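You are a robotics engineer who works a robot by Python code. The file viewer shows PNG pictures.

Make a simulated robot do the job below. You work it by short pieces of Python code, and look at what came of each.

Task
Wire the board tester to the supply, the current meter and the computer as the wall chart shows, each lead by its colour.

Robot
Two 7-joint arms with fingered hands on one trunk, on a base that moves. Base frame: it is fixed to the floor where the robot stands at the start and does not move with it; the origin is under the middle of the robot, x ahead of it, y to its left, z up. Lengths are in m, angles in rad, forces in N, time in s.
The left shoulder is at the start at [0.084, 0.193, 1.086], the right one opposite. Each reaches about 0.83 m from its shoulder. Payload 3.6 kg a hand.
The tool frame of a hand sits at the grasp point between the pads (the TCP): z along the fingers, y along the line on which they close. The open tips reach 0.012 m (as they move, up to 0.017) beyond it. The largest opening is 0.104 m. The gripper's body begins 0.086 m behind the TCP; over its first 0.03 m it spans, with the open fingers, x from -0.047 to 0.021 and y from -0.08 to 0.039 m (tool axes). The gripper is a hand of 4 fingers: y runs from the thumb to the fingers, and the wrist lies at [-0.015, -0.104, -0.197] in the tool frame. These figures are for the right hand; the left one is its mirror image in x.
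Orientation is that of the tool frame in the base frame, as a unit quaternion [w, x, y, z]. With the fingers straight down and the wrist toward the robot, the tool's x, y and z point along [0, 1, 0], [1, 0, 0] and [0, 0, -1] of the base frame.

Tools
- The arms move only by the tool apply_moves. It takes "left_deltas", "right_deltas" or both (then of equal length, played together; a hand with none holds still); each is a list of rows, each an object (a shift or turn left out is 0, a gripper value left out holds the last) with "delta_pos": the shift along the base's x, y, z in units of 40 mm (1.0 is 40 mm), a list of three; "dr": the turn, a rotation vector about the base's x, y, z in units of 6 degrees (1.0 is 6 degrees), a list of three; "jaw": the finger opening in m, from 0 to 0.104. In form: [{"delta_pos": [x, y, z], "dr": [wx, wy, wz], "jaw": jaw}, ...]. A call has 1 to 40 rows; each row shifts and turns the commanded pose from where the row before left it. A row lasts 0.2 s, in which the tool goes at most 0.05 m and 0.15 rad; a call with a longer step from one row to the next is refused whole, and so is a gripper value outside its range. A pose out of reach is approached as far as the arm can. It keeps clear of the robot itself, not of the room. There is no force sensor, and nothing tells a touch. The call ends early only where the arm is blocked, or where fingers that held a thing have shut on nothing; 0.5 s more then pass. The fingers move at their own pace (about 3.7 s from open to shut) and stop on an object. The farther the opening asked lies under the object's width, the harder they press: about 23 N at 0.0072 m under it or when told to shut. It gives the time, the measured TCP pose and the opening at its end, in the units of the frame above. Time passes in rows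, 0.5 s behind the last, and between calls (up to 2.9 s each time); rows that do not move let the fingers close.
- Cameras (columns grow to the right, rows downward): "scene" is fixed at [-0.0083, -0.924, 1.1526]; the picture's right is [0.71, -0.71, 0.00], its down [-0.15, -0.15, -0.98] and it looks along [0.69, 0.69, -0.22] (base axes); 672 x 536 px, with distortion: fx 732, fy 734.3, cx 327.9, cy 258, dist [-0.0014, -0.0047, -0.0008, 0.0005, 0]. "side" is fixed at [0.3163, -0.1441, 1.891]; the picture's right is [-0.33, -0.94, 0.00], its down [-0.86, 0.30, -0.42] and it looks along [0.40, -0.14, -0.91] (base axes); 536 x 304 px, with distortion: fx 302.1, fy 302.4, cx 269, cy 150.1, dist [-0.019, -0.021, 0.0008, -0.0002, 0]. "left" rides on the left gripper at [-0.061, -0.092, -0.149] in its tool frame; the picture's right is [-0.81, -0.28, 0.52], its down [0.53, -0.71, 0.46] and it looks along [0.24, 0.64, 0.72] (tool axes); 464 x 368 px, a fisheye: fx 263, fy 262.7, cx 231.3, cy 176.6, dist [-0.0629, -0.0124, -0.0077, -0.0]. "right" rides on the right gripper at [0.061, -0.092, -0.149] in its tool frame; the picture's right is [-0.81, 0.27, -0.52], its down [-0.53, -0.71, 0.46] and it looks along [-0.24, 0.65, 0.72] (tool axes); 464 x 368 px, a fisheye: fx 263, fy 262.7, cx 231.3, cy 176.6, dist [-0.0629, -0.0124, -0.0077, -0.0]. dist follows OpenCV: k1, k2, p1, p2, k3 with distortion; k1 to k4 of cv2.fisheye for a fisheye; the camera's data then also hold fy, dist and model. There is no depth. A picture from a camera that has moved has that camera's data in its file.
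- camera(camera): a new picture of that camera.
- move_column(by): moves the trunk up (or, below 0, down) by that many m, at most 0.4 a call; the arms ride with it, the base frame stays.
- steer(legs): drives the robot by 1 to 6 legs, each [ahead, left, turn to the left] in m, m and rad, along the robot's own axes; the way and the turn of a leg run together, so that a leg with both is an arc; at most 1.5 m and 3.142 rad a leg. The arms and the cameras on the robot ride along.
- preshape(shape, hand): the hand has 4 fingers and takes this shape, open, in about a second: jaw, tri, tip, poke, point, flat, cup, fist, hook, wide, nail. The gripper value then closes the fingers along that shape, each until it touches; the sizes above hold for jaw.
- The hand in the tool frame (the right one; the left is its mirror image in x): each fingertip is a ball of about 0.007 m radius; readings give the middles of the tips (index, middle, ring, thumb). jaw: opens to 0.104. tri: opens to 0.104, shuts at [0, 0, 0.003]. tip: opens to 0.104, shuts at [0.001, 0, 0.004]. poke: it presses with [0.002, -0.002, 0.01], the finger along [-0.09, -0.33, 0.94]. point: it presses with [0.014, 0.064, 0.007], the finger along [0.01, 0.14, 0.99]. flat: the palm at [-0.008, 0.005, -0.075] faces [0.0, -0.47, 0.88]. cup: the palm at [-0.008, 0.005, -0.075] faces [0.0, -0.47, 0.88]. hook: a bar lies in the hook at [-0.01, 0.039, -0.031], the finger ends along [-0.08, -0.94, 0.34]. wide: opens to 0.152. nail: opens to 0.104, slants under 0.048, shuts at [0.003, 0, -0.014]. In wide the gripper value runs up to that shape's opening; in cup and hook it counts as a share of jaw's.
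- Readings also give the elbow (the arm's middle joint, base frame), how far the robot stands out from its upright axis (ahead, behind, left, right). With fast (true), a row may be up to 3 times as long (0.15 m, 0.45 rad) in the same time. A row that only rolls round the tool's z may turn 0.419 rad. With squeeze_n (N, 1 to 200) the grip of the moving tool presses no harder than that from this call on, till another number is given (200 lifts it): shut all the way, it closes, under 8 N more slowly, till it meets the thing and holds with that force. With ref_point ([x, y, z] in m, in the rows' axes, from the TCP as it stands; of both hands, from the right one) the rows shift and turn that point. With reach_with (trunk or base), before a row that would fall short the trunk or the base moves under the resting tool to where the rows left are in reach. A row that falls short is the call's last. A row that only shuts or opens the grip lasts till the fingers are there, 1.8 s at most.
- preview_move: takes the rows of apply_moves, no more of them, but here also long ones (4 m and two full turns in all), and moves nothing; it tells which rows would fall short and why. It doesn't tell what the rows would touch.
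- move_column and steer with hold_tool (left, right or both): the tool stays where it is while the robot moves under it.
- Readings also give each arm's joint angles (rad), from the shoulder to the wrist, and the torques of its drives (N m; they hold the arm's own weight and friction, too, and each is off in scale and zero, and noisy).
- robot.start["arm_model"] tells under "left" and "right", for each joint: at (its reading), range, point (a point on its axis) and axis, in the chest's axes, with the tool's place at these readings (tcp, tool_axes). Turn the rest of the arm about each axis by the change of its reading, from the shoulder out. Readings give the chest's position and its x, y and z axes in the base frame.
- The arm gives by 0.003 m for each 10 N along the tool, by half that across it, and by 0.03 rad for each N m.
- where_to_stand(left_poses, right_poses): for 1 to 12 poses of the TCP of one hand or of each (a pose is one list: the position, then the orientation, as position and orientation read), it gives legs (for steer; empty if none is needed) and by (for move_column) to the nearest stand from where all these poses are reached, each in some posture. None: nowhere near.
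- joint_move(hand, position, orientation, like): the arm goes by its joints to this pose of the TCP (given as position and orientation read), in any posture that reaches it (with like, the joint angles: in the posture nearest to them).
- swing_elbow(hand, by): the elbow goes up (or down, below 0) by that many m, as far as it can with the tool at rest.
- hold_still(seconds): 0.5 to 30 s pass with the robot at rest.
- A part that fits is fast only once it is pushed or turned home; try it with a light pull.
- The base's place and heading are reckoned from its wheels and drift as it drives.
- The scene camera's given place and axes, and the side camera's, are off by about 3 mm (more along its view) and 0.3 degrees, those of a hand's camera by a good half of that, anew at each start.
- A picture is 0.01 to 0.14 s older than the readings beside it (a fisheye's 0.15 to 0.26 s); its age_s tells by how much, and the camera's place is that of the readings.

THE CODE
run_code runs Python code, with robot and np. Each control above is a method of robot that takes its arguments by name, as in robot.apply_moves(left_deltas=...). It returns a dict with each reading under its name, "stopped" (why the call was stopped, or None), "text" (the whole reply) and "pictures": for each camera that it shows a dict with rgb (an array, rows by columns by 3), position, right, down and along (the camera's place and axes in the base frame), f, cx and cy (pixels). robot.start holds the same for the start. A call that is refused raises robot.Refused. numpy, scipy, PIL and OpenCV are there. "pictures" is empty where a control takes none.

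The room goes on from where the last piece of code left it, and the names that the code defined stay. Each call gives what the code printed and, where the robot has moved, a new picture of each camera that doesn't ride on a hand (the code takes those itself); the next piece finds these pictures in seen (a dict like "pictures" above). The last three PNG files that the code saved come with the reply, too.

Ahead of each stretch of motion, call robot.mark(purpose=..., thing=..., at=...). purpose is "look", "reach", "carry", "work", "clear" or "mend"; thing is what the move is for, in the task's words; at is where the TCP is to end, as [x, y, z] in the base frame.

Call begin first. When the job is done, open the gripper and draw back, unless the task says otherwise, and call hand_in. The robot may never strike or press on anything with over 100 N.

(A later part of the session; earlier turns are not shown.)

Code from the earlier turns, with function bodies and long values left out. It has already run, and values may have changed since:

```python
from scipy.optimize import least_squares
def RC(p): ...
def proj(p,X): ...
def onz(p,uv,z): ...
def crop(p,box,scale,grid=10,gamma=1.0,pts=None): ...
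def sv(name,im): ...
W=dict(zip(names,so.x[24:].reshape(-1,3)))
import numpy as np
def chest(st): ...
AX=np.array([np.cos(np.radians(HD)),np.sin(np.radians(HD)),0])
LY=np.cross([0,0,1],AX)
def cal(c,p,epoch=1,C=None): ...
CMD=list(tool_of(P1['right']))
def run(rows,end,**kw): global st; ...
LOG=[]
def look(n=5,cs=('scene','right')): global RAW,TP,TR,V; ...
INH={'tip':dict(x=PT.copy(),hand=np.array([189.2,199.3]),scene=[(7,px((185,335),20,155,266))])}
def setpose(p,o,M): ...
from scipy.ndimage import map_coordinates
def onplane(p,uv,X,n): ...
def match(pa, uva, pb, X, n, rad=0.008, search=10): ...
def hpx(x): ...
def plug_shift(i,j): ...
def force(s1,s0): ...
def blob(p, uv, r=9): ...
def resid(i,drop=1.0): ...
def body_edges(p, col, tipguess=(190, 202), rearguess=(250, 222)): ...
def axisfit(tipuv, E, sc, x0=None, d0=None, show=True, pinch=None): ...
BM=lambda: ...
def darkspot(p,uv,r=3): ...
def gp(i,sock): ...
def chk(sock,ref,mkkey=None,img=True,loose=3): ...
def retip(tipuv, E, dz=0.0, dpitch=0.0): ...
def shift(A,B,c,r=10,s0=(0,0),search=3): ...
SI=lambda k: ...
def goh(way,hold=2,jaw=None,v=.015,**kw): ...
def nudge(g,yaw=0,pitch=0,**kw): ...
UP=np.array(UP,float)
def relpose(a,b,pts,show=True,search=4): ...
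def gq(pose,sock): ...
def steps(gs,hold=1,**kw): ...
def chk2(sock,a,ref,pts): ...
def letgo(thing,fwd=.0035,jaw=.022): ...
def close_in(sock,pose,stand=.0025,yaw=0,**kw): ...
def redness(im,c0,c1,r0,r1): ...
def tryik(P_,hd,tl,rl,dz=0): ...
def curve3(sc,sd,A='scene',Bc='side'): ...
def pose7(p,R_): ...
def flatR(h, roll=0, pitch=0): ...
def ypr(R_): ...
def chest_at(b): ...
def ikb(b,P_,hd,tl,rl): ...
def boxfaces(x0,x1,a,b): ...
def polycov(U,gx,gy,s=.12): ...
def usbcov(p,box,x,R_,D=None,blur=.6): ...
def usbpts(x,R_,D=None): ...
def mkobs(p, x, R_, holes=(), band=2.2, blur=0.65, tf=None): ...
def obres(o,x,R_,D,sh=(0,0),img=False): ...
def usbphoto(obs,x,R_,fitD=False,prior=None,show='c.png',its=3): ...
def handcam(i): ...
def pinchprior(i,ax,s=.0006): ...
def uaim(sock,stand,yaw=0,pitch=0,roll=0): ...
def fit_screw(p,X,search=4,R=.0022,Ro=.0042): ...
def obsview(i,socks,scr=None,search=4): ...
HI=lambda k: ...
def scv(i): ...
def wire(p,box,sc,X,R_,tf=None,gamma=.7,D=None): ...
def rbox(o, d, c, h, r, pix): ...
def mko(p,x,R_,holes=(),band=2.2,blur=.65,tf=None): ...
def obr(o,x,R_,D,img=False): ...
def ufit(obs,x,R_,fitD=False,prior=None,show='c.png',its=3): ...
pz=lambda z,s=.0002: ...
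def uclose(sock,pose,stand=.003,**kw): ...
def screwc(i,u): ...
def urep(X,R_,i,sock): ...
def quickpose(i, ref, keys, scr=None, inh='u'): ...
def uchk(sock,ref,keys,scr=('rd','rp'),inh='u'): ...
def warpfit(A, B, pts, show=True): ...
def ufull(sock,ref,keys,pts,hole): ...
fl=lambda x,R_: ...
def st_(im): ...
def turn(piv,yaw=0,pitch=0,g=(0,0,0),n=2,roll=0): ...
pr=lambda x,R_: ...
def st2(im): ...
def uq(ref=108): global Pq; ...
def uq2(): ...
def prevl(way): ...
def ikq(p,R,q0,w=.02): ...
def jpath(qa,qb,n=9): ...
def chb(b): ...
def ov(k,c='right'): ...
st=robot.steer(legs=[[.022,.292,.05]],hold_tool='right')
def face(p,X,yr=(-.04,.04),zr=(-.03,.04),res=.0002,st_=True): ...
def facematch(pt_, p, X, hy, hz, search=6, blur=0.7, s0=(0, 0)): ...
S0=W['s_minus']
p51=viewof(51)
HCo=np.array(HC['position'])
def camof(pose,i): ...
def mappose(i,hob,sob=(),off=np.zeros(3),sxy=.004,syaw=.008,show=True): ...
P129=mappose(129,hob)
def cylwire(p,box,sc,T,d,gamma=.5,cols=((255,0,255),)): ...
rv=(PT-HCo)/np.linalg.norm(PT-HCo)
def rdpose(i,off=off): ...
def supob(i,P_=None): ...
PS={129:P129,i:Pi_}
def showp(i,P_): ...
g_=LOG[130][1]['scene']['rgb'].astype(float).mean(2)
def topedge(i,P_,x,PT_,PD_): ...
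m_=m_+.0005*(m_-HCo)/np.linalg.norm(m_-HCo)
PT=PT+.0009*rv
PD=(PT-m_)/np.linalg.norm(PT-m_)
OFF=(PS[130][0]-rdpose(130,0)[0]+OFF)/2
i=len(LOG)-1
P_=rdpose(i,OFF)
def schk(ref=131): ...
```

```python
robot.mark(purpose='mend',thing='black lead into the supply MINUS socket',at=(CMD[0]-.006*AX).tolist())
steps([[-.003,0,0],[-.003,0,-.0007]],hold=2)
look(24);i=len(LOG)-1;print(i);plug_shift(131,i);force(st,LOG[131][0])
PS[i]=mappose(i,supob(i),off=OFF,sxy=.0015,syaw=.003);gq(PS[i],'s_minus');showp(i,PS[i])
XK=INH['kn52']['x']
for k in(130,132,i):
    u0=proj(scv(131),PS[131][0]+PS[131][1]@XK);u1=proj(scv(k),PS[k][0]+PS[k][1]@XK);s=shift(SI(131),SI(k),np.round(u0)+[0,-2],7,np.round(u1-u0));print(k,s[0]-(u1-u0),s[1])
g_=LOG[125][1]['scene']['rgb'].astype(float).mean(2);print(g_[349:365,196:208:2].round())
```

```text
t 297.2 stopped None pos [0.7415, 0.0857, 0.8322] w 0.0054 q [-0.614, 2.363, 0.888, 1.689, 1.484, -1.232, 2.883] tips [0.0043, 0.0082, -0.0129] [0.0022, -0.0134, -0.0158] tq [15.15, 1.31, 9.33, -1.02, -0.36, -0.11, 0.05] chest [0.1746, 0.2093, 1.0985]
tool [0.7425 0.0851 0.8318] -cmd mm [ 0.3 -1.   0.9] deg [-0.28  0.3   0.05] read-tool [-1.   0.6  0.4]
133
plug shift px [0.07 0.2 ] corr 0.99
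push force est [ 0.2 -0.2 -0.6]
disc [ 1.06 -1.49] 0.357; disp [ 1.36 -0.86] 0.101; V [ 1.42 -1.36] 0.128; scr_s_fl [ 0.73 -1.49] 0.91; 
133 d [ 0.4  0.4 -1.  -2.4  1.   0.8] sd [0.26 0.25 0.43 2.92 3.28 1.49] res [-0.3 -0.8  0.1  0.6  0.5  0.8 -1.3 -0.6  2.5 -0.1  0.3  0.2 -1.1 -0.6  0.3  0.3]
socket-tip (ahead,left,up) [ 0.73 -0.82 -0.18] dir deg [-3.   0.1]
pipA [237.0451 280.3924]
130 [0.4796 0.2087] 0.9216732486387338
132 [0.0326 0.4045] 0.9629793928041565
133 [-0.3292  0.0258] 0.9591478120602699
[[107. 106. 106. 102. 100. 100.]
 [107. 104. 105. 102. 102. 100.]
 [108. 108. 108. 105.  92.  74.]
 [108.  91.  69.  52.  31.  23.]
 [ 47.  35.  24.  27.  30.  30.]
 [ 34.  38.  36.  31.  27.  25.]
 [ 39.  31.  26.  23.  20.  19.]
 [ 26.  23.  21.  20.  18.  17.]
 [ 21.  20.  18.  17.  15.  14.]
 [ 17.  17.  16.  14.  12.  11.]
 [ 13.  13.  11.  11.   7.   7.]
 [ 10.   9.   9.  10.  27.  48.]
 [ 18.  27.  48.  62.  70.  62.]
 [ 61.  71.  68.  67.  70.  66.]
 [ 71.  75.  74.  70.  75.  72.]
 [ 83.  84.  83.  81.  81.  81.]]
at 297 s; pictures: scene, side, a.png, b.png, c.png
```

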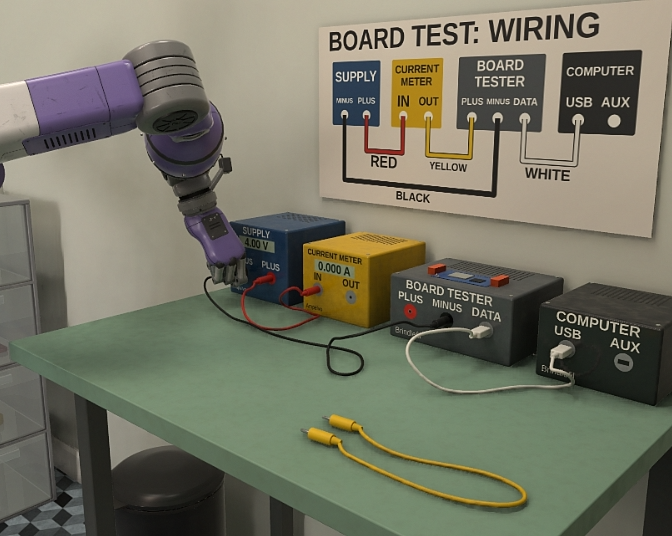

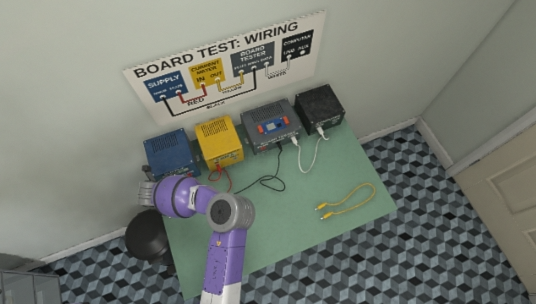

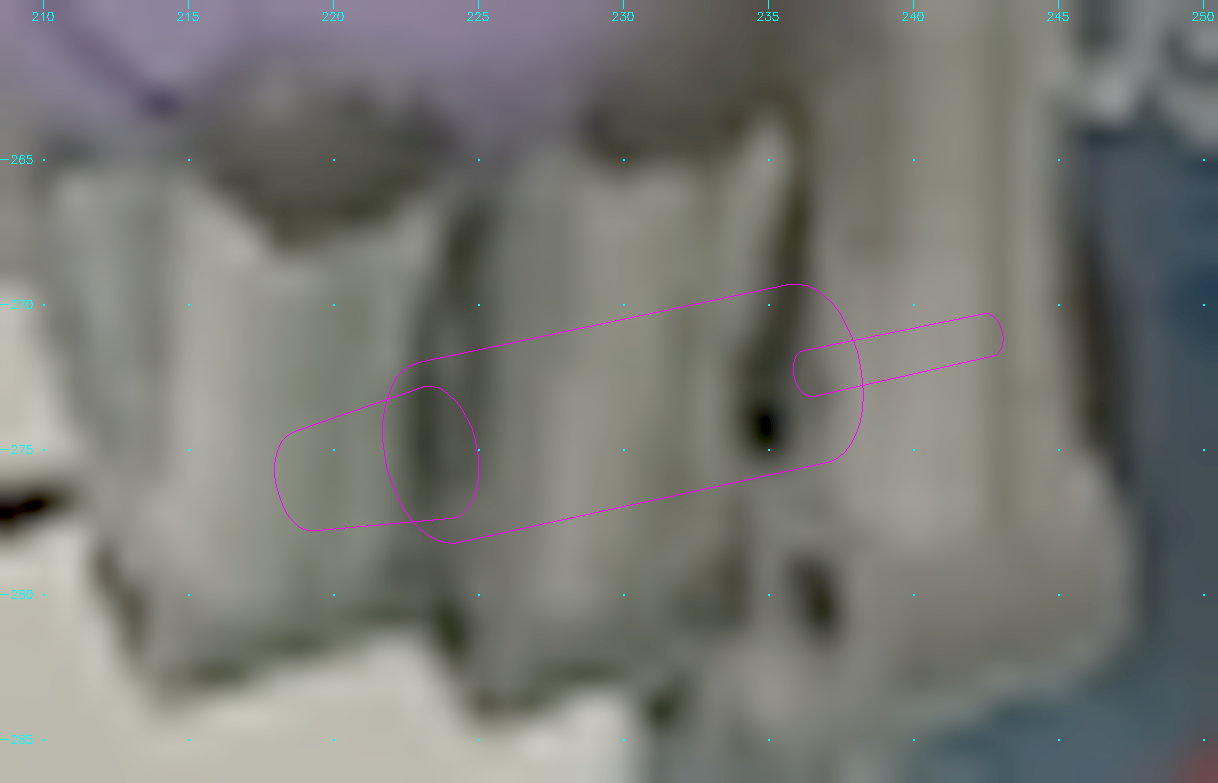

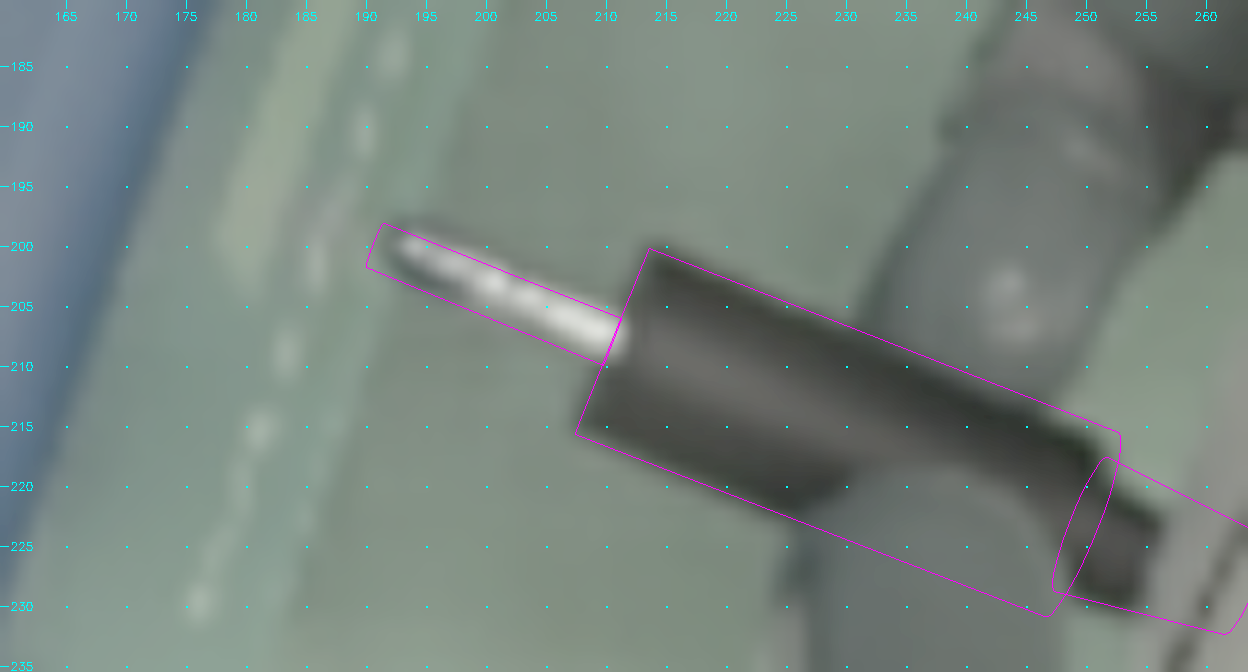

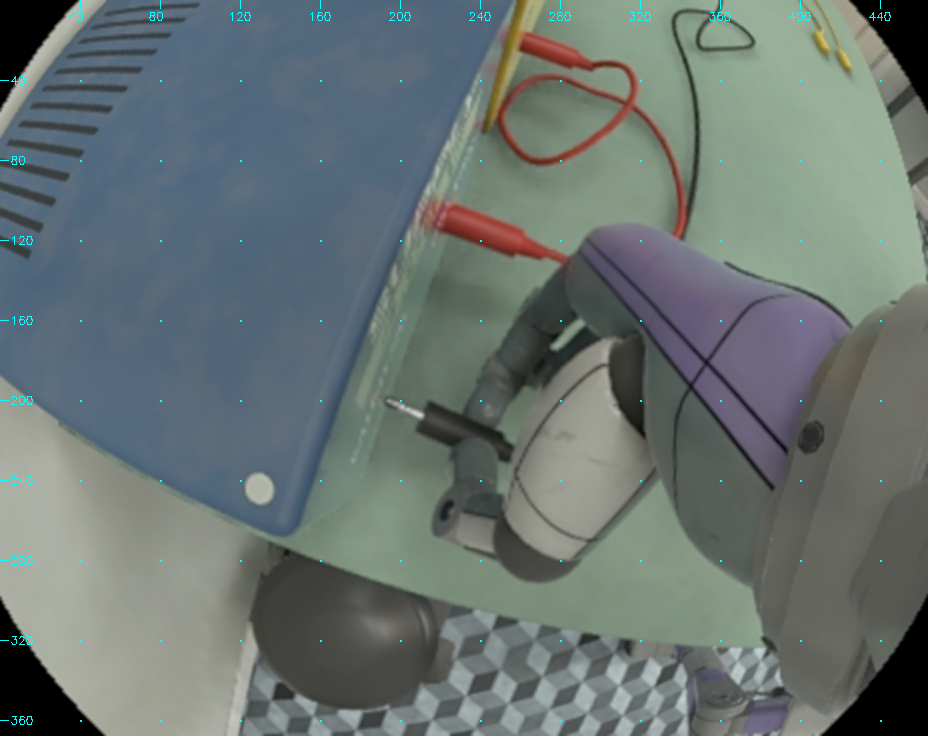

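```python
ch=chest(st);qn=np.array(st['right_joint angles'])
for yaw,rl in((-11,0),(-13,0),(-15,0),(-13,5),(-16,5)):
    rows,end=turn(PT,yaw=yaw,g=(-.002,0,0),n=3,roll=rl);t=robot.preview_move(right_deltas=rows)['text']
    P_=(PS[133][0]+end[0]-CMD[0],end[1]@CMD[1].T@PS[133][1])
    print(yaw,rl,t.split('\n')[0],np.round(ikq(*end,qn)[0],2),'tip-pipA px',proj(scv(133),P_[0]+P_[1]@PT)-proj(scv(133),P_[0]+P_[1]@INH['pipA']['x']))
for k in(130,133): print(k,proj(scv(k),PS[k][0]+PS[k][1]@PT)-proj(scv(k),PS[k][0]+PS[k][1]@INH['pipA']['x']))
for k in(129,130,131,133):
    I=HI(k).astype(float).mean(2);a=hpx(PT)[0];d=hpx(PT-.014*PD)[0]-a;L_=np.linalg.norm(d);d/=L_;n=np.array([-d[1],d[0]]);t=np.arange(-5,5.1,1)
    for s0,s1 in((3,8),(12,18)):
        print(k,s0,np.round(np.mean([map_coordinates(I,[(a+s*d+np.outer(t,n))[:,1],(a+s*d+np.outer(t,n))[:,0]],order=3) for s in np.arange(s0,s1,.5)],0)))
```

```text
-11 0 every row is in reach [-1.13  2.3   1.63  1.65  1.2  -1.67  2.98] tip-pipA px [13.0623 -9.1458]
-13 0 every row is in reach [-1.13  2.32  1.64  1.63  1.21 -1.68  2.98] tip-pipA px [14.3633 -9.0663]
-15 0 every row is in reach [-1.13  2.33  1.65  1.6   1.22 -1.69  2.98] tip-pipA px [15.6446 -8.9751]
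-13 5 every row is in reach [-1.13  2.27  1.64  1.65  1.25 -1.6   2.98] tip-pipA px [ 14.3513 -10.9343]
-16 5 every row is in reach [-0.44  2.55  0.56  1.61  1.86 -1.    2.98] tip-pipA px [ 16.2641 -10.7171]
130 [ 8.9402 -9.3421]
133 [ 5.5871 -9.3496]
129 3 [ 91.  90.  89. 104. 126. 126. 116. 101.  93.  93.  93.]
129 12 [ 91.  88.  84. 112. 155. 144. 107.  90.  90.  92.  92.]
130 3 [ 78.  83.  93. 121. 135. 122. 112.  95.  78.  75.  77.]
130 12 [ 78.  76.  77. 112. 157. 146. 105.  82.  78.  80.  81.]
131 3 [ 62.  55.  63. 106. 119.  96.  72.  62.  65.  66.  65.]
131 12 [ 67.  63.  73. 128. 171. 146.  95.  69.  67.  70.  71.]
133 3 [ 66.  60.  61.  98. 120.  79.  44.  56.  66.  68.  69.]
133 12 [ 67.  64.  66. 104. 157. 147.  96.  71.  71.  72.  73.]
at 297 s; pictures: scene, side
```

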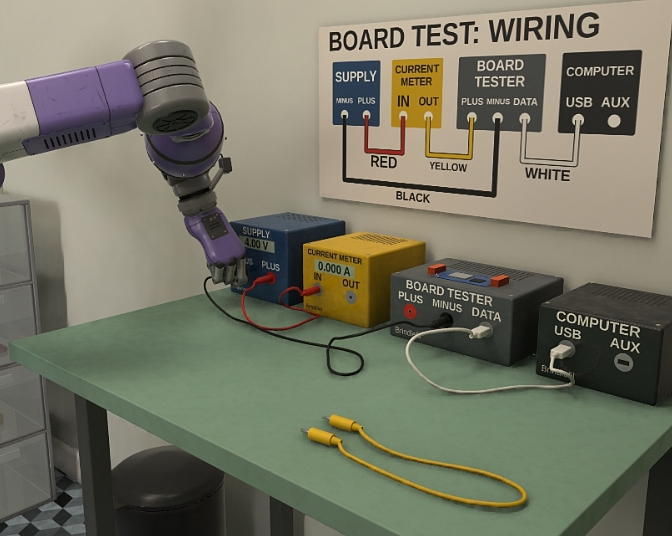

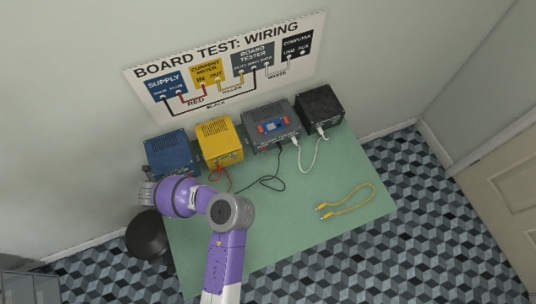

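```python
rows,end=turn(PT,yaw=-9,g=(-.0025,0,0),n=2)
robot.mark(purpose='look',thing='pin of the black plug at the supply MINUS socket',at=end[0].tolist())
run(rows+[dict(delta_pos=[0,0,0])],end)
look(30);i=len(LOG)-1;print(i);plug_shift(131,i)
PS[i]=mappose(i,supob(i),off=OFF,sxy=.0015,syaw=.003);gq(PS[i],'s_minus');showp(i,PS[i])
sv('c.png',np.hstack([crop(scv(k),(230,260,252,282),28,5,.5) for k in(129,i)]))
for k in(129,i): print(np.c_[np.arange(266,279),SI(k).astype(float).mean(2)[266:279,235:247].round()])
print(proj(scv(i),PS[i][0]+np.array([PT,PT-.002*PD,PT-.005*PD])@PS[i][1].T),proj(scv(i),S0))
```

```text
t 298.4 stopped None pos [0.7419, 0.0913, 0.8334] w 0.0047 q [-0.867, 2.309, 1.281, 1.669, 1.351, -1.496, 3.002] tips [0.0043, 0.0082, -0.0129] [0.0017, -0.0134, -0.0153] tq [14.98, 0.82, 9.82, 0.39, -0.41, -0.09, 0.06] chest [0.1747, 0.2095, 1.0951]
tool [0.7427 0.0906 0.8328] -cmd mm [ 1.9 -0.4  1.9] deg [0.   0.42 0.4 ] read-tool [-0.8  0.7  0.6]
134
plug shift px [-0.35  2.12] corr 0.99
scr_s_fl [-3.17  2.15] 0.89; 
134 d [-0.9 -0.9 -0.1  0.6 -0.5 -0.1] sd [0.46 0.47 0.89 3.91 3.92 2.99] res [ 0.1 -0.1 -0.6 -0.6 -0.1  0.1 -0.1 -0. ]
socket-tip (ahead,left,up) [ 3.12 -0.24 -2.1 ] dir deg [-11.5   0.1]
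pipA [230.2855 279.6568]
[[266.  39.  40.  41.  41.  40.  35.  24.  22.  21.  23.  29.  37.]
 [267.  40.  41.  41.  41.  39.  28.  22.  24.  23.  22.  21.  33.]
 [268.  39.  41.  41.  41.  36.  24.  23.  23.  22.  22.  22.  22.]
 [269.  40.  41.  41.  41.  35.  22.  23.  22.  27.  21.  21.  20.]
 [270.  40.  40.  40.  41.  34.  21.  22.  34.  42.  30.  20.  20.]
 [271.  40.  41.  40.  41.  35.  22.  22.  43.  23.  30.  20.  20.]
 [272.  40.  41.  41.  41.  36.  24.  21.  29.  38.  36.  21.  20.]
 [273.  40.  41.  39.  40.  38.  28.  23.  21.  24.  25.  21.  21.]
 [274.  41.  42.  41.  40.  40.  31.  22.  22.  23.  23.  22.  21.]
 [275.  40.  41.  40.  39.  38.  37.  25.  22.  23.  22.  21.  21.]
 [276.  40.  42.  40.  38.  37.  38.  33.  25.  21.  21.  20.  23.]
 [277.  40.  42.  41.  38.  38.  37.  37.  34.  27.  24.  26.  31.]
 [278.  40.  42.  40.  39.  37.  37.  36.  37.  35.  36.  35.  35.]]
[[266.  56.  67.  64.  63.  27.  25.  19.  18.  18.  17.  21.  28.]
 [267.  58.  67.  64.  69.  29.  21.  18.  21.  20.  19.  18.  25.]
 [268.  62.  68.  67.  74.  25.  18.  19.  20.  20.  20.  17.  17.]
 [269.  64.  71.  68.  73.  30.  21.  17.  18.  22.  17.  15.  16.]
 [270.  65.  71.  68.  71.  31.  21.  17.  26.  30.  23.  17.  16.]
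 [271.  66.  71.  68.  68.  26.  17.  17.  30.  19.  23.  17.  17.]
 [272.  68.  70.  69.  66.  33.  17.  17.  23.  30.  27.  18.  17.]
 [273.  69.  68.  65.  61.  33.  21.  18.  18.  22.  21.  16.  17.]
 [274.  70.  71.  69.  63.  38.  21.  19.  20.  20.  19.  18.  18.]
 [275.  72.  72.  75.  69.  56.  24.  21.  21.  20.  20.  18.  19.]
 [276.  72.  72.  75.  70.  73.  32.  25.  22.  20.  19.  18.  20.]
 [277.  74.  67.  72.  72.  80.  45.  27.  27.  24.  22.  22.  25.]
 [278.  70.  58.  70.  71.  77.  48.  26.  30.  30.  30.  30.  29.]]
[[241.7989 270.2731]
 [240.8077 270.4335]
 [239.3176 270.6747]] [243.2551 271.1414]
at 298 s; pictures: scene, side, a.png, b.png, c.png
```

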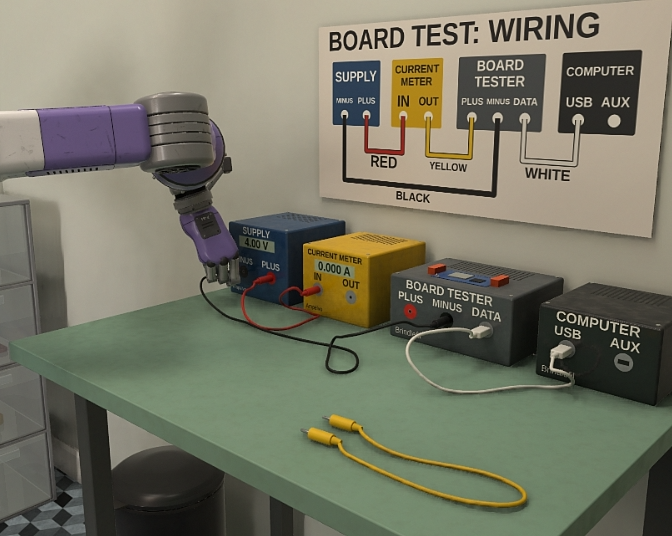

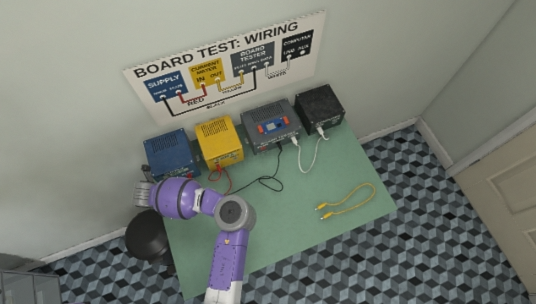

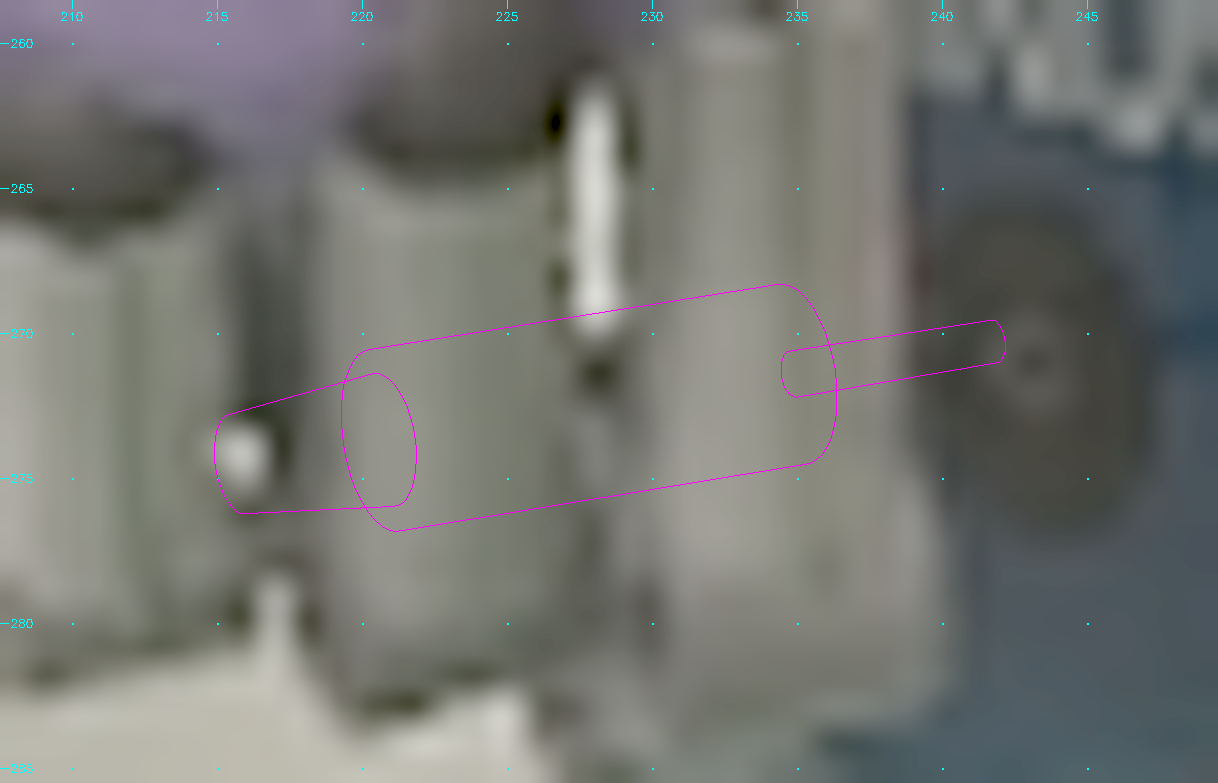

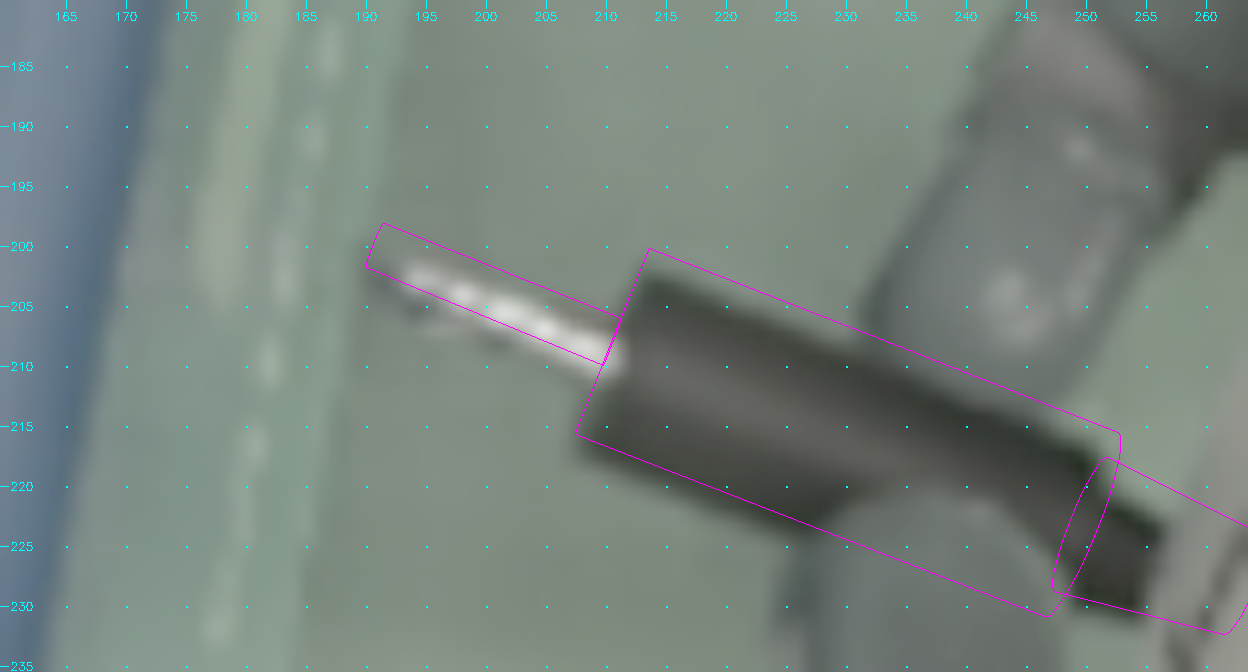

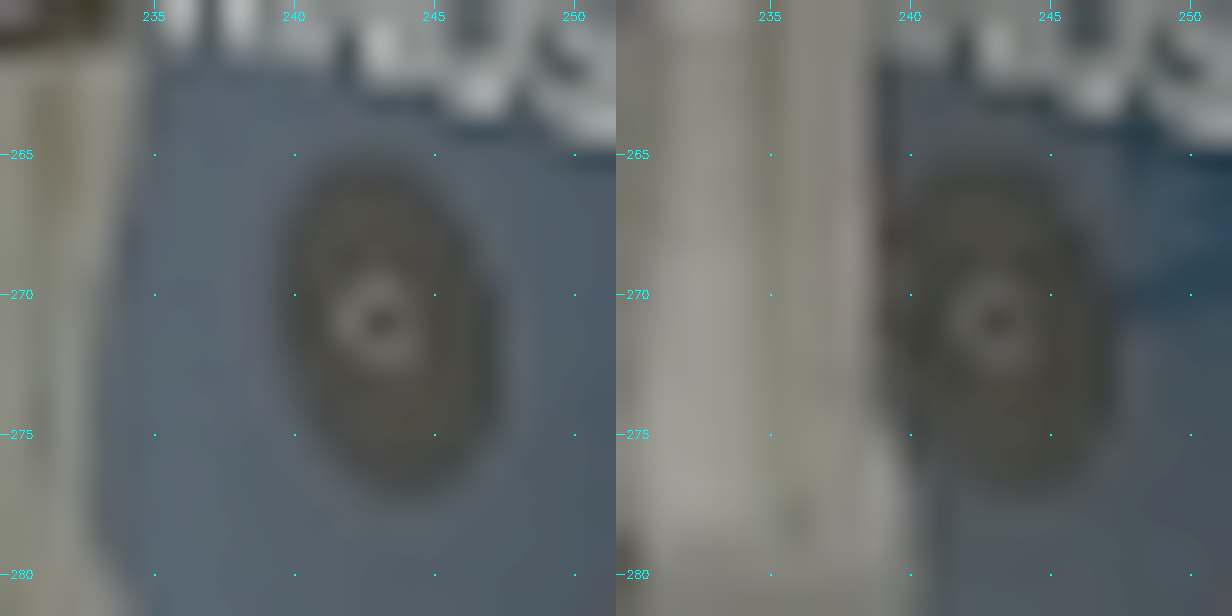

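```python
def supob(i,P_=None,mind=.004):
    p=camof(P_ or rdpose(i,OFF),i);hob=[]
    if (S0-p['position'])@AX>mind:
        for nm_,X,hy,hz in(('MINUS',S0+.021*UP,.028,.011),('disp',S0+.052*UP+.003*LY,.016,.016),('V',S0+.052*UP-.07*LY,.016,.016)):
            try: u,e=facematch(p51,p,X,hy,hz,4)
            except Exception as ex: continue
            print(nm_,np.round(u-proj(p,X),2),round(e,3),end='; ')
            if e<.25: hob.append((X,u,.35))
    for k in('scr_s_fl','scr_s_fr'):
        u=proj(p,W[k])
        if u[1]>9 and u[0]>9:
            u2,c=fit_screw(p,W[k],6);print(k,np.round(u2-u,2),round(c,2),end='; ')
            if c>.85: hob.append((W[k],u2,.5))
    for k in('y1b','y2b'):
        u=proj(p,W[k])
        if u[1]>9 and u[0]<450: hob.append((W[k],blob(p,u,8),.8))
    pa=camof(PS[131],131)
    for uv,z,r in(((240,114),.8465,.012),((62,76),.9305,.006),((85,12),.9305,.006)):
        X=onz(pa,uv,z);u=proj(p,X)
        if min(u)>9:
            u2,c=match(pa,np.array(uv,float),p,X,UP,r,5);print(uv,np.round(u2-u,2),round(c,2),end='; ')
            if c>.9: hob.append((X,u2,.3))
    print();return hob
def knob(i,ref=131):
    P_=rdpose(i,OFF);u0=proj(scv(ref),PS[ref][0]+PS[ref][1]@XK);u1=proj(scv(i),P_[0]+P_[1]@XK);s=shift(SI(ref),SI(i),np.round(u0)+[0,-2],7,np.round(u1-u0));print('kn',np.round(s[0]-(u1-u0),2),round(s[1],2))
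    return [(XK,u0+s[0],np.array([.5,.2]))] if s[1]>.85 else []
for k in(132,133,134):
    PS[k]=mappose(k,supob(k,PS[k]),knob(k),off=OFF,sxy=.0015,syaw=.003);gq(PS[k],'s_minus')
c4=camof(PS[134],134);E=body_edges(c4,'black',(190.3,202.3),(253,227.5));tipuv=np.array([190.4,202.0])
sc=[(scv(134),PS[134],np.array([228.1,269.9]),.0265,.0058,np.array([.8,.2])),(scv(134),PS[134],np.array([216.4,276.85]),.0505,0,np.array([.8,.35]))]
PTo,PDo=PT.copy(),PD.copy()
PT,PD=axisfit(tipuv,E,sc,pinch=PTo-.0335*PDo+[0,0,.002]);gq(PS[134],'s_minus');showp(134,PS[134])
```

```text
MINUS [ 0.58 -0.86] 0.403; disp [ 0.69 -0.56] 0.129; V [ 0.51 -1.29] 0.158; scr_s_fl [-0.12 -0.14] 0.91; (240, 114) [-3.06 -1.88] 1.0; (62, 76) [-0.26 -1.53] 0.95; (85, 12) [-0.12 -1.24] 0.99; 
kn [-0.22  0.34] 0.96
132 d [-1.   0.3 -0.5 -0.7  3.6  1.5] sd [0.21 0.21 0.26 2.52 2.17 1.38] res [-1.3 -0.8 -0.5  0.   0.7 -0.3 -1.4 -1.   0.8 -1.1 10.5  2.8 -0.4  0.4 -0.2 -0.8 -0.5 -0.5 -0.7  0.2 -0.6 -0.2  0.9  0.5]
socket-tip (ahead,left,up) [-1.27 -0.32 -0.21] dir deg [-3.  -0.2]
MINUS [ 0.22 -0.78] 0.328; disp [-0.03  0.24] 0.1; V [-0.24  0.31] 0.126; scr_s_fl [-0.34 -0.53] 0.92; (240, 114) [-1.01 -0.31] 1.0; (62, 76) [ 0.33 -0.3 ] 0.96; (85, 12) [ 0.29 -0.08] 1.0; 
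kn [-0.22  0.43] 0.96
133 d [ 0.1  0.4 -0.7 -2.5  3.   2.2] sd [0.2  0.19 0.27 2.34 2.09 1.36] res [-0.8 -1.3  0.1 -0.6  0.3  0.1 -1.1 -0.1  0.6 -0.7  2.3  1.1 -0.6  0.4 -0.4 -0.1  0.5 -1.3  0.1  0.2 -0.8 -0.6  0.8  0.7]
socket-tip (ahead,left,up) [ 1.04 -0.9  -0.46] dir deg [-2.9 -0.1]
MINUS [ 0.55 -1.3 ] 0.312; disp [ 0.96 -0.86] 0.192; V [ 0.87 -2.39] 0.166; scr_s_fl [-0.07  0.06] 0.89; (240, 114) [ 1.31 -1.13] 0.99; (62, 76) [-1.23 -3.37] 0.95; (85, 12) [-0.48 -3.  ] 1.0; 
kn [-0.03  0.71] 0.9
134 d [-0.7 -0.8 -2.2 -1.2  3.9  0.4] sd [0.23 0.2  0.32 2.57 2.36 1.56] res [-0.8 -0.6  0.7  0.4  0.5  0.  -2.1 -0.7  0.7  1.2  0.9 -0.1  0.2  2.7 -0.5 -0.6 -2.4 -0.3  1.   0.1]
socket-tip (ahead,left,up) [ 2.91 -0.39  0.07] dir deg [-11.5  -0.1]
PT [35.28 -5.68 -6.59] PD [ 0.979 -0.086  0.185] R 5.61 sd [0.26 0.54 0.85 0.97 1.49 0.09] stick 32.8 res [ 0.  -0.3] [ 0.1  0.3 -0.3  0.1  0.1 -0.5 -1.   0.4 -0.7]
socket-tip (ahead,left,up) [ 3.09 -2.09 -3.42] dir deg [-10.1   6.7]
pipA [230.3801 280.6959]
at 298 s; pictures: a.png, b.png, c.png
```

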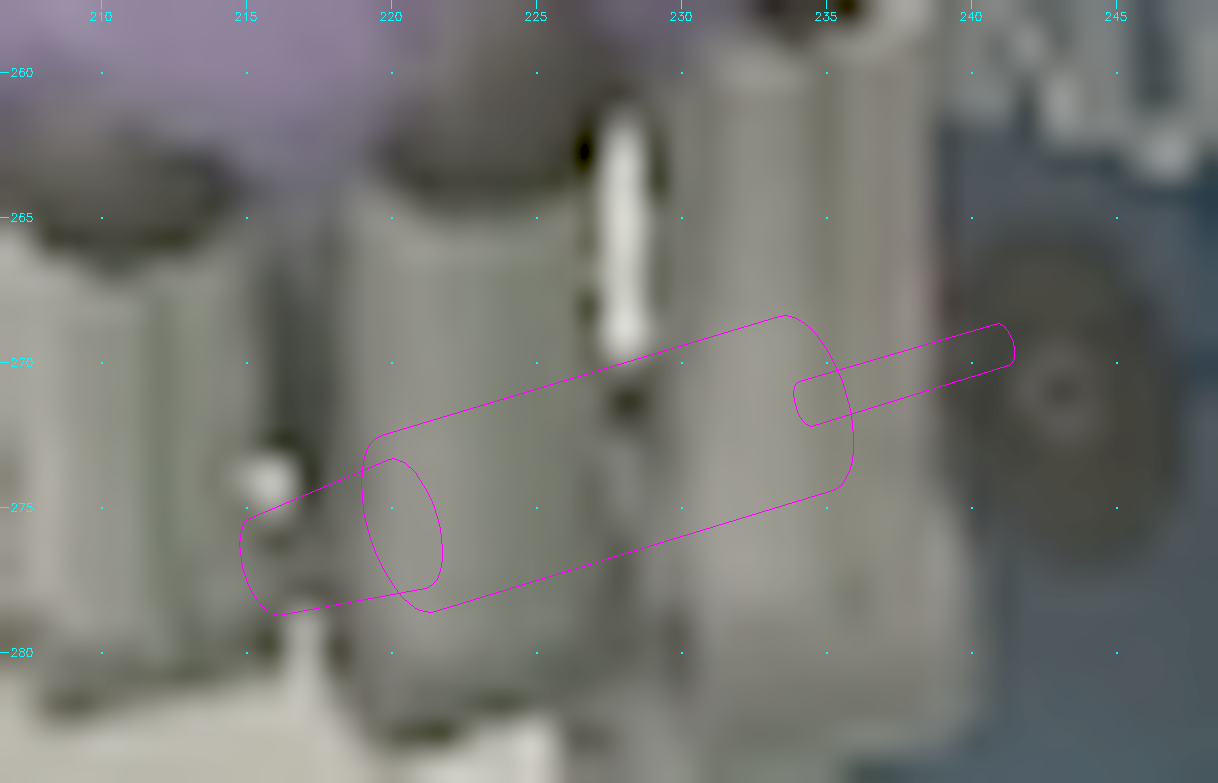

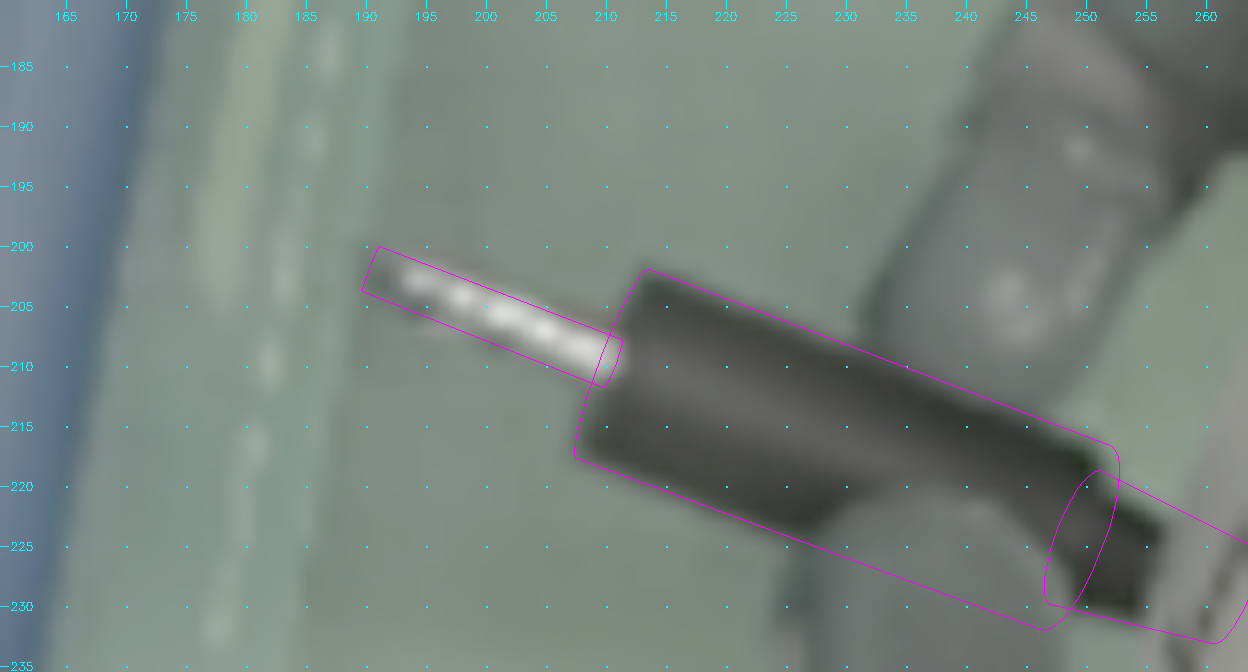

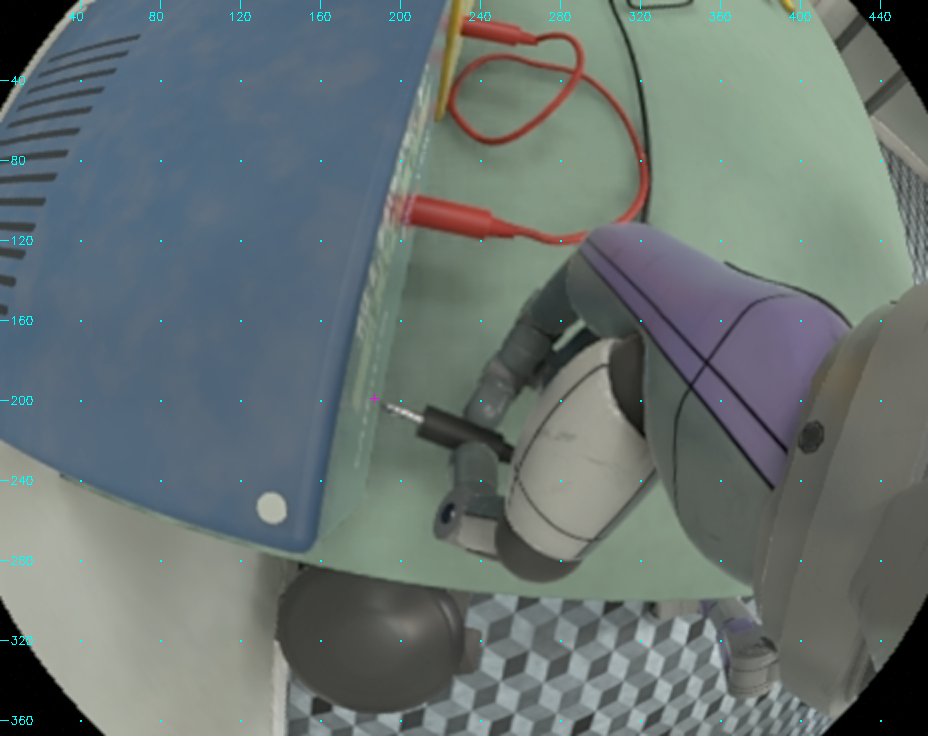

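```python
def intool(i,P_): p=scv(i);return setpose(p,P_[1].T@(np.array(p['position'])-P_[0]),P_[1].T@RC(p))
pa=intool(131,PS[131]);MK=[]
for uv,X0,n,r in(((219,223),[-.015,.0,-.135],[0,.85,-.52],.02),((224,265),XK,[0,1,0],.012),((217,281),[-.035,.03,-.035],[0,.9,-.4],.009),((228,282),[-.018,.035,-.033],[0,.9,-.4],.009)):
    n=np.array(n)/np.linalg.norm(n);MK.append((np.array(uv,float),onplane(pa,uv,np.array(X0),n),n,r))
print([np.round(m[1],3) for m in MK])
def marks(i,P_,show=True):
    pb=intool(i,P_);out=[]
    for uv,X,n,r in MK:
        u,c=match(pa,uv,pb,X,n,r,3)
        if show: print(np.round(u-proj(pb,X),2),round(c,2),end='; ')
        if c>.85: out.append((X,u,np.array([.8,.2])))
    print();return out
for k in(129,130,132,133,134): print(k,end=' ');marks(k,PS[k])
sv('a.png',np.hstack([crop(scv(k),(195,205,255,295),8,10,.6,proj(intool(k,PS[k]),np.array([m[1] for m in MK]))) for k in(131,134)]))
```

```text
[array([-0.011, -0.002, -0.138]), array([-0.026,  0.034, -0.081]), array([-0.035,  0.026, -0.043]), array([-0.018,  0.033, -0.037])]
129 [-0.72  1.31] 0.93; [-0.3   0.33] 0.97; [-0.34  0.79] 0.97; [-0.75  0.76] 0.97; 
130 [ 1.47 -0.22] 0.92; [0.63 0.17] 0.95; [0.88 0.15] 0.97; [1.02 0.07] 0.93; 
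132 [0.06 0.09] 0.98; [0.25 0.11] 0.98; [0.16 0.14] 0.98; [-0.1   0.16] 0.84; 
133 [-0.28  0.15] 0.98; [-0.28  0.3 ] 0.97; [-0.37  0.12] 0.99; [-0.28  0.22] 0.97; 
134 [ 2.43 -1.08] 0.9; [-0.08 -0.55] 0.96; [ 0.84 -0.71] 0.92; [ 1.14 -0.81] 0.91;
at 298 s; pictures: a.png
```

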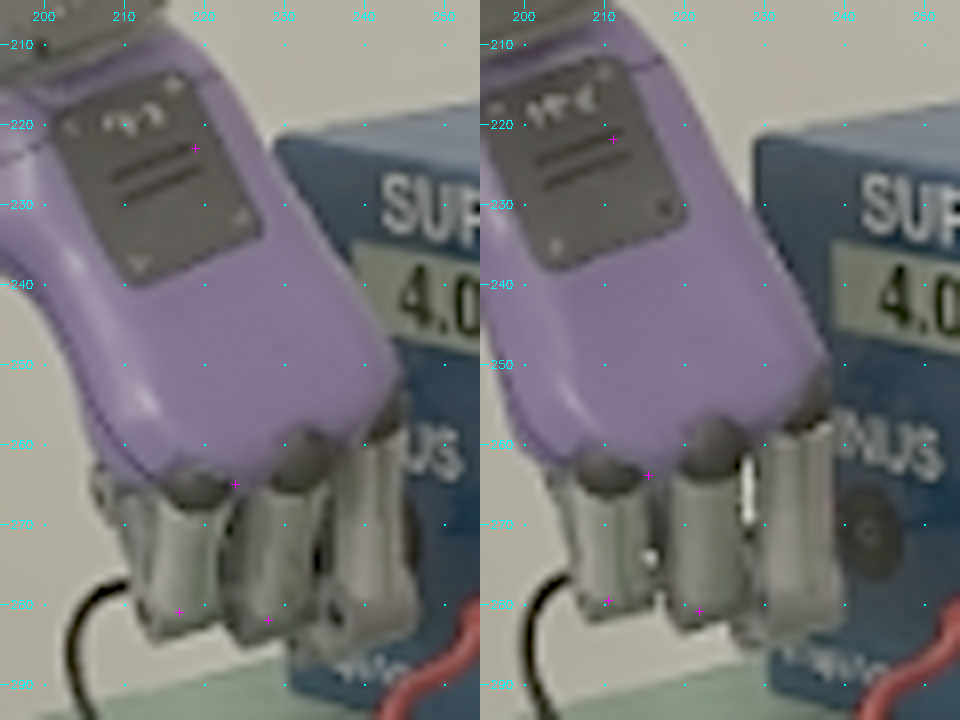

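```python
OBM={k:marks(k,PS[k],False) for k in(129,130,132,133,134)}
for j,(uv,X,n,r) in enumerate(MK):
    d=X-np.array(pa['position']);d/=np.linalg.norm(d)
    f=lambda t:np.array([OBM[k][j][1]-proj(intool(k,PS[k]),X+t[0]*d) for k in OBM])
    t=least_squares(lambda t:(f(t)*[1,.5]).ravel(),[0.],x_scale=.01).x;MK[j]=(uv,X+t[0]*d,n,r);print(j,np.round(t*1e3,1),np.round(MK[j][1],3),np.round(f(t),2).tolist())
def spose(i,P0_=None):
    P_=P0_ or rdpose(i,OFF);hob=[o for o in supob(i,P_) if abs(o[0][2]-.8465)>1e-4];sob=[(X,u,np.array([.8,.12])) for X,u,s in marks(i,P_)]
    PS[i]=mappose(i,hob,sob,off=OFF,sxy=.0015,syaw=.003);return PS[i]
spose(134,PS[134]);spose(132,PS[132])
sc=[(scv(134),PS[134],np.array([228.1,269.9]),.0265,.0058,np.array([.8,.2])),(scv(134),PS[134],np.array([216.4,276.85]),.0505,0,np.array([.8,.35]))]
PT,PD=axisfit(tipuv,E,sc,pinch=PTo-.0335*PDo+[0,0,.002]);gq(PS[134],'s_minus');gq(PS[132],'s_minus')
```

```text
0 [26.3] [-0.001 -0.019 -0.121] [[-0.16, 0.21], [0.1, -0.22], [0.08, 0.08], [-0.27, 0.13], [-0.12, -1.02]]
1 [2.7] [-0.025  0.033 -0.079] [[-0.24, 0.22], [0.49, 0.17], [0.25, 0.11], [-0.28, 0.3], [-0.34, -0.54]]
2 [11.5] [-0.03   0.019 -0.035] [[-0.1, 0.33], [0.3, 0.16], [0.16, 0.13], [-0.36, 0.11], [-0.23, -0.67]]
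Traceback (most recent call last):
  File "code274", line 5, in <module>
    t=least_squares(lambda t:(f(t)*[1,.5]).ravel(),[0.],x_scale=.01).x;MK[j]=(uv,X+t[0]*d,n,r);print(j,np.round(t*1e3,1),np.round(MK[j][1],3),np.round(f(t),2).tolist())
      ~~~~~~~~~~~~~^^^^^^^^^^^^^^^^^^^^^^^^^^^^^^^^^^^^^^^^^^^^^^^^^
  File "code274", line 5, in <lambda>
    t=least_squares(lambda t:(f(t)*[1,.5]).ravel(),[0.],x_scale=.01).x;MK[j]=(uv,X+t[0]*d,n,r);print(j,np.round(t*1e3,1),np.round(MK[j][1],3),np.round(f(t),2).tolist())
                              ~^^^
  File "code274", line 4, in <lambda>
    f=lambda t:np.array([OBM[k][j][1]-proj(intool(k,PS[k]),X+t[0]*d) for k in OBM])
                         ~~~~~~^^^
IndexError: list index out of range
at 298 s; pictures: none, as the robot has not moved
```

```python
MK=MK[:3]
def spose(i,P0_=None):
    P_=P0_ or rdpose(i,OFF);hob=[o for o in supob(i,P_) if abs(o[0][2]-.8465)>1e-4];sob=[(X,u,np.array([.8,.12])) for X,u,s in marks(i,P_)]
    PS[i]=mappose(i,hob,sob,off=OFF,sxy=.0015,syaw=.003);return PS[i]
spose(134,PS[134]);spose(132,PS[132])
sc=[(scv(134),PS[134],np.array([228.1,269.9]),.0265,.0058,np.array([.8,.2])),(scv(134),PS[134],np.array([216.4,276.85]),.0505,0,np.array([.8,.35]))]
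PT,PD=axisfit(tipuv,E,sc,pinch=PTo-.0335*PDo+[0,0,.002]);gq(PS[134],'s_minus');gq(PS[132],'s_minus')
```

```text
MINUS [ 0.25 -0.62] 0.332; disp [0.27 0.1 ] 0.162; V [-0.27 -0.18] 0.154; scr_s_fl [-0.26 -0.02] 0.91; (240, 114) [0.52 0.16] 0.99; (62, 76) [-0.17 -0.39] 0.95; (85, 12) [-0.24  0.  ] 1.0; 
[-0.1  -0.88] 0.91; [-0.35 -0.54] 0.96; [-0.25 -0.67] 0.92; 
134 d [-1.4 -0.4 -1.3  2.4 10.5  0.4] sd [0.17 0.25 0.18 2.96 1.81 1.68] res [-1.8 -0.9 -0.4  0.8  1.4 -0.4  0.9  1.6  0.4 -0.6  0.1  2.1  0.1 -0.7 -0.2  0.5 -0.9 -0.3 -1.4  0.6  2.6  0.1]
MINUS [ 0.52 -0.1 ] 0.422; disp [0.46 0.21] 0.125; V [-0.    0.38] 0.145; scr_s_fl [-0.35  0.23] 0.92; (240, 114) [-3.24 -0.86] 1.0; (62, 76) [ 0.19 -0.22] 0.95; (85, 12) [0.07 0.22] 0.99; 
[0.11 0.1 ] 0.98; [0.25 0.12] 0.98; [0.16 0.14] 0.98; 
132 d [-0.7  0.  -0.7 -3.4  1.5  2. ] sd [0.15 0.21 0.15 2.48 1.54 1.35] res [-0.9  0.1  0.5 -0.4  0.5 -0.3 -1.3 -0.5  1.  -0.4 -0.2  0.8  0.4 -0.1 -0.1  0.2 -0.1 -0.1  0.1  0.  -0.5  0.  -0.8 -0.8  0.4  0.7]
PT [35.22 -5.46 -6.22] PD [ 0.98  -0.092  0.176] R 5.63 sd [0.26 0.54 0.85 0.99 1.52 0.09] stick 32.8 res [-0.1 -0.3] [-0.4  0.  -0.7  0.2  0.1 -0.1 -0.4  0.4 -0.1]
socket-tip (ahead,left,up) [ 3.61 -2.39 -3.65] dir deg [-10.   7.]
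socket-tip (ahead,left,up) [-1.09 -1.71 -3.12] dir deg [-1.5  7.4]
at 298 s; pictures: none, as the robot has not moved
```

```python
rows,end=turn(PT,yaw=7,pitch=-5,g=(.0005,-.002,-.0022),n=2)
robot.mark(purpose='mend',thing='black lead into the supply MINUS socket',at=end[0].tolist())
run(rows+[dict(delta_pos=[0,0,0])]*2,end)
look(24);i=len(LOG)-1;print(i);plug_shift(134,i)
spose(i);gq(PS[i],'s_minus');showp(i,PS[i])
```

```text
t 299.3 stopped None pos [0.7398, 0.0859, 0.8336] w 0.0047 q [-0.857, 2.3, 1.281, 1.614, 1.421, -1.503, 2.8] tips [0.0043, 0.0082, -0.0129] [0.0017, -0.0134, -0.0153] tq [15.67, 0.7, 10.42, 0.18, -0.35, -0.17, 0.07] chest [0.1748, 0.2093, 1.0951]
tool [0.741  0.0849 0.8327] -cmd mm [ 1.6 -0.1  1.3] deg [0.19 0.35 0.18] read-tool [-1.2  1.   0.9]
135
plug shift px [ 0.32 -0.14] corr 0.98
scr_s_fl [-4.55 -1.62] 0.91; (240, 114) [-3.6  -1.37] 0.99; (62, 76) [-1.81 -3.01] 0.9; 
[0.05 0.7 ] 0.96; [-0.11  0.32] 0.97; [-0.35  0.36] 0.98; 
135 d [-1.6 -0.3 -0.8 -3.   3.9  4.8] sd [0.21 0.3  0.17 2.97 2.15 1.75] res [ 0.8 -0.6 -0.6 -1.1  1.6  0.3 -0.3  0.5 -0.7 -2.3 -0.4  0.7 -0.2  1.2 -1.1 -0.2 -0.9 -0.7  1.   1.6]
socket-tip (ahead,left,up) [ 4.11 -0.8  -1.78] dir deg [-3.2  2.4]
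pipA [235.055  279.0889]
at 299 s; pictures: scene, side, a.png, b.png, c.png
```

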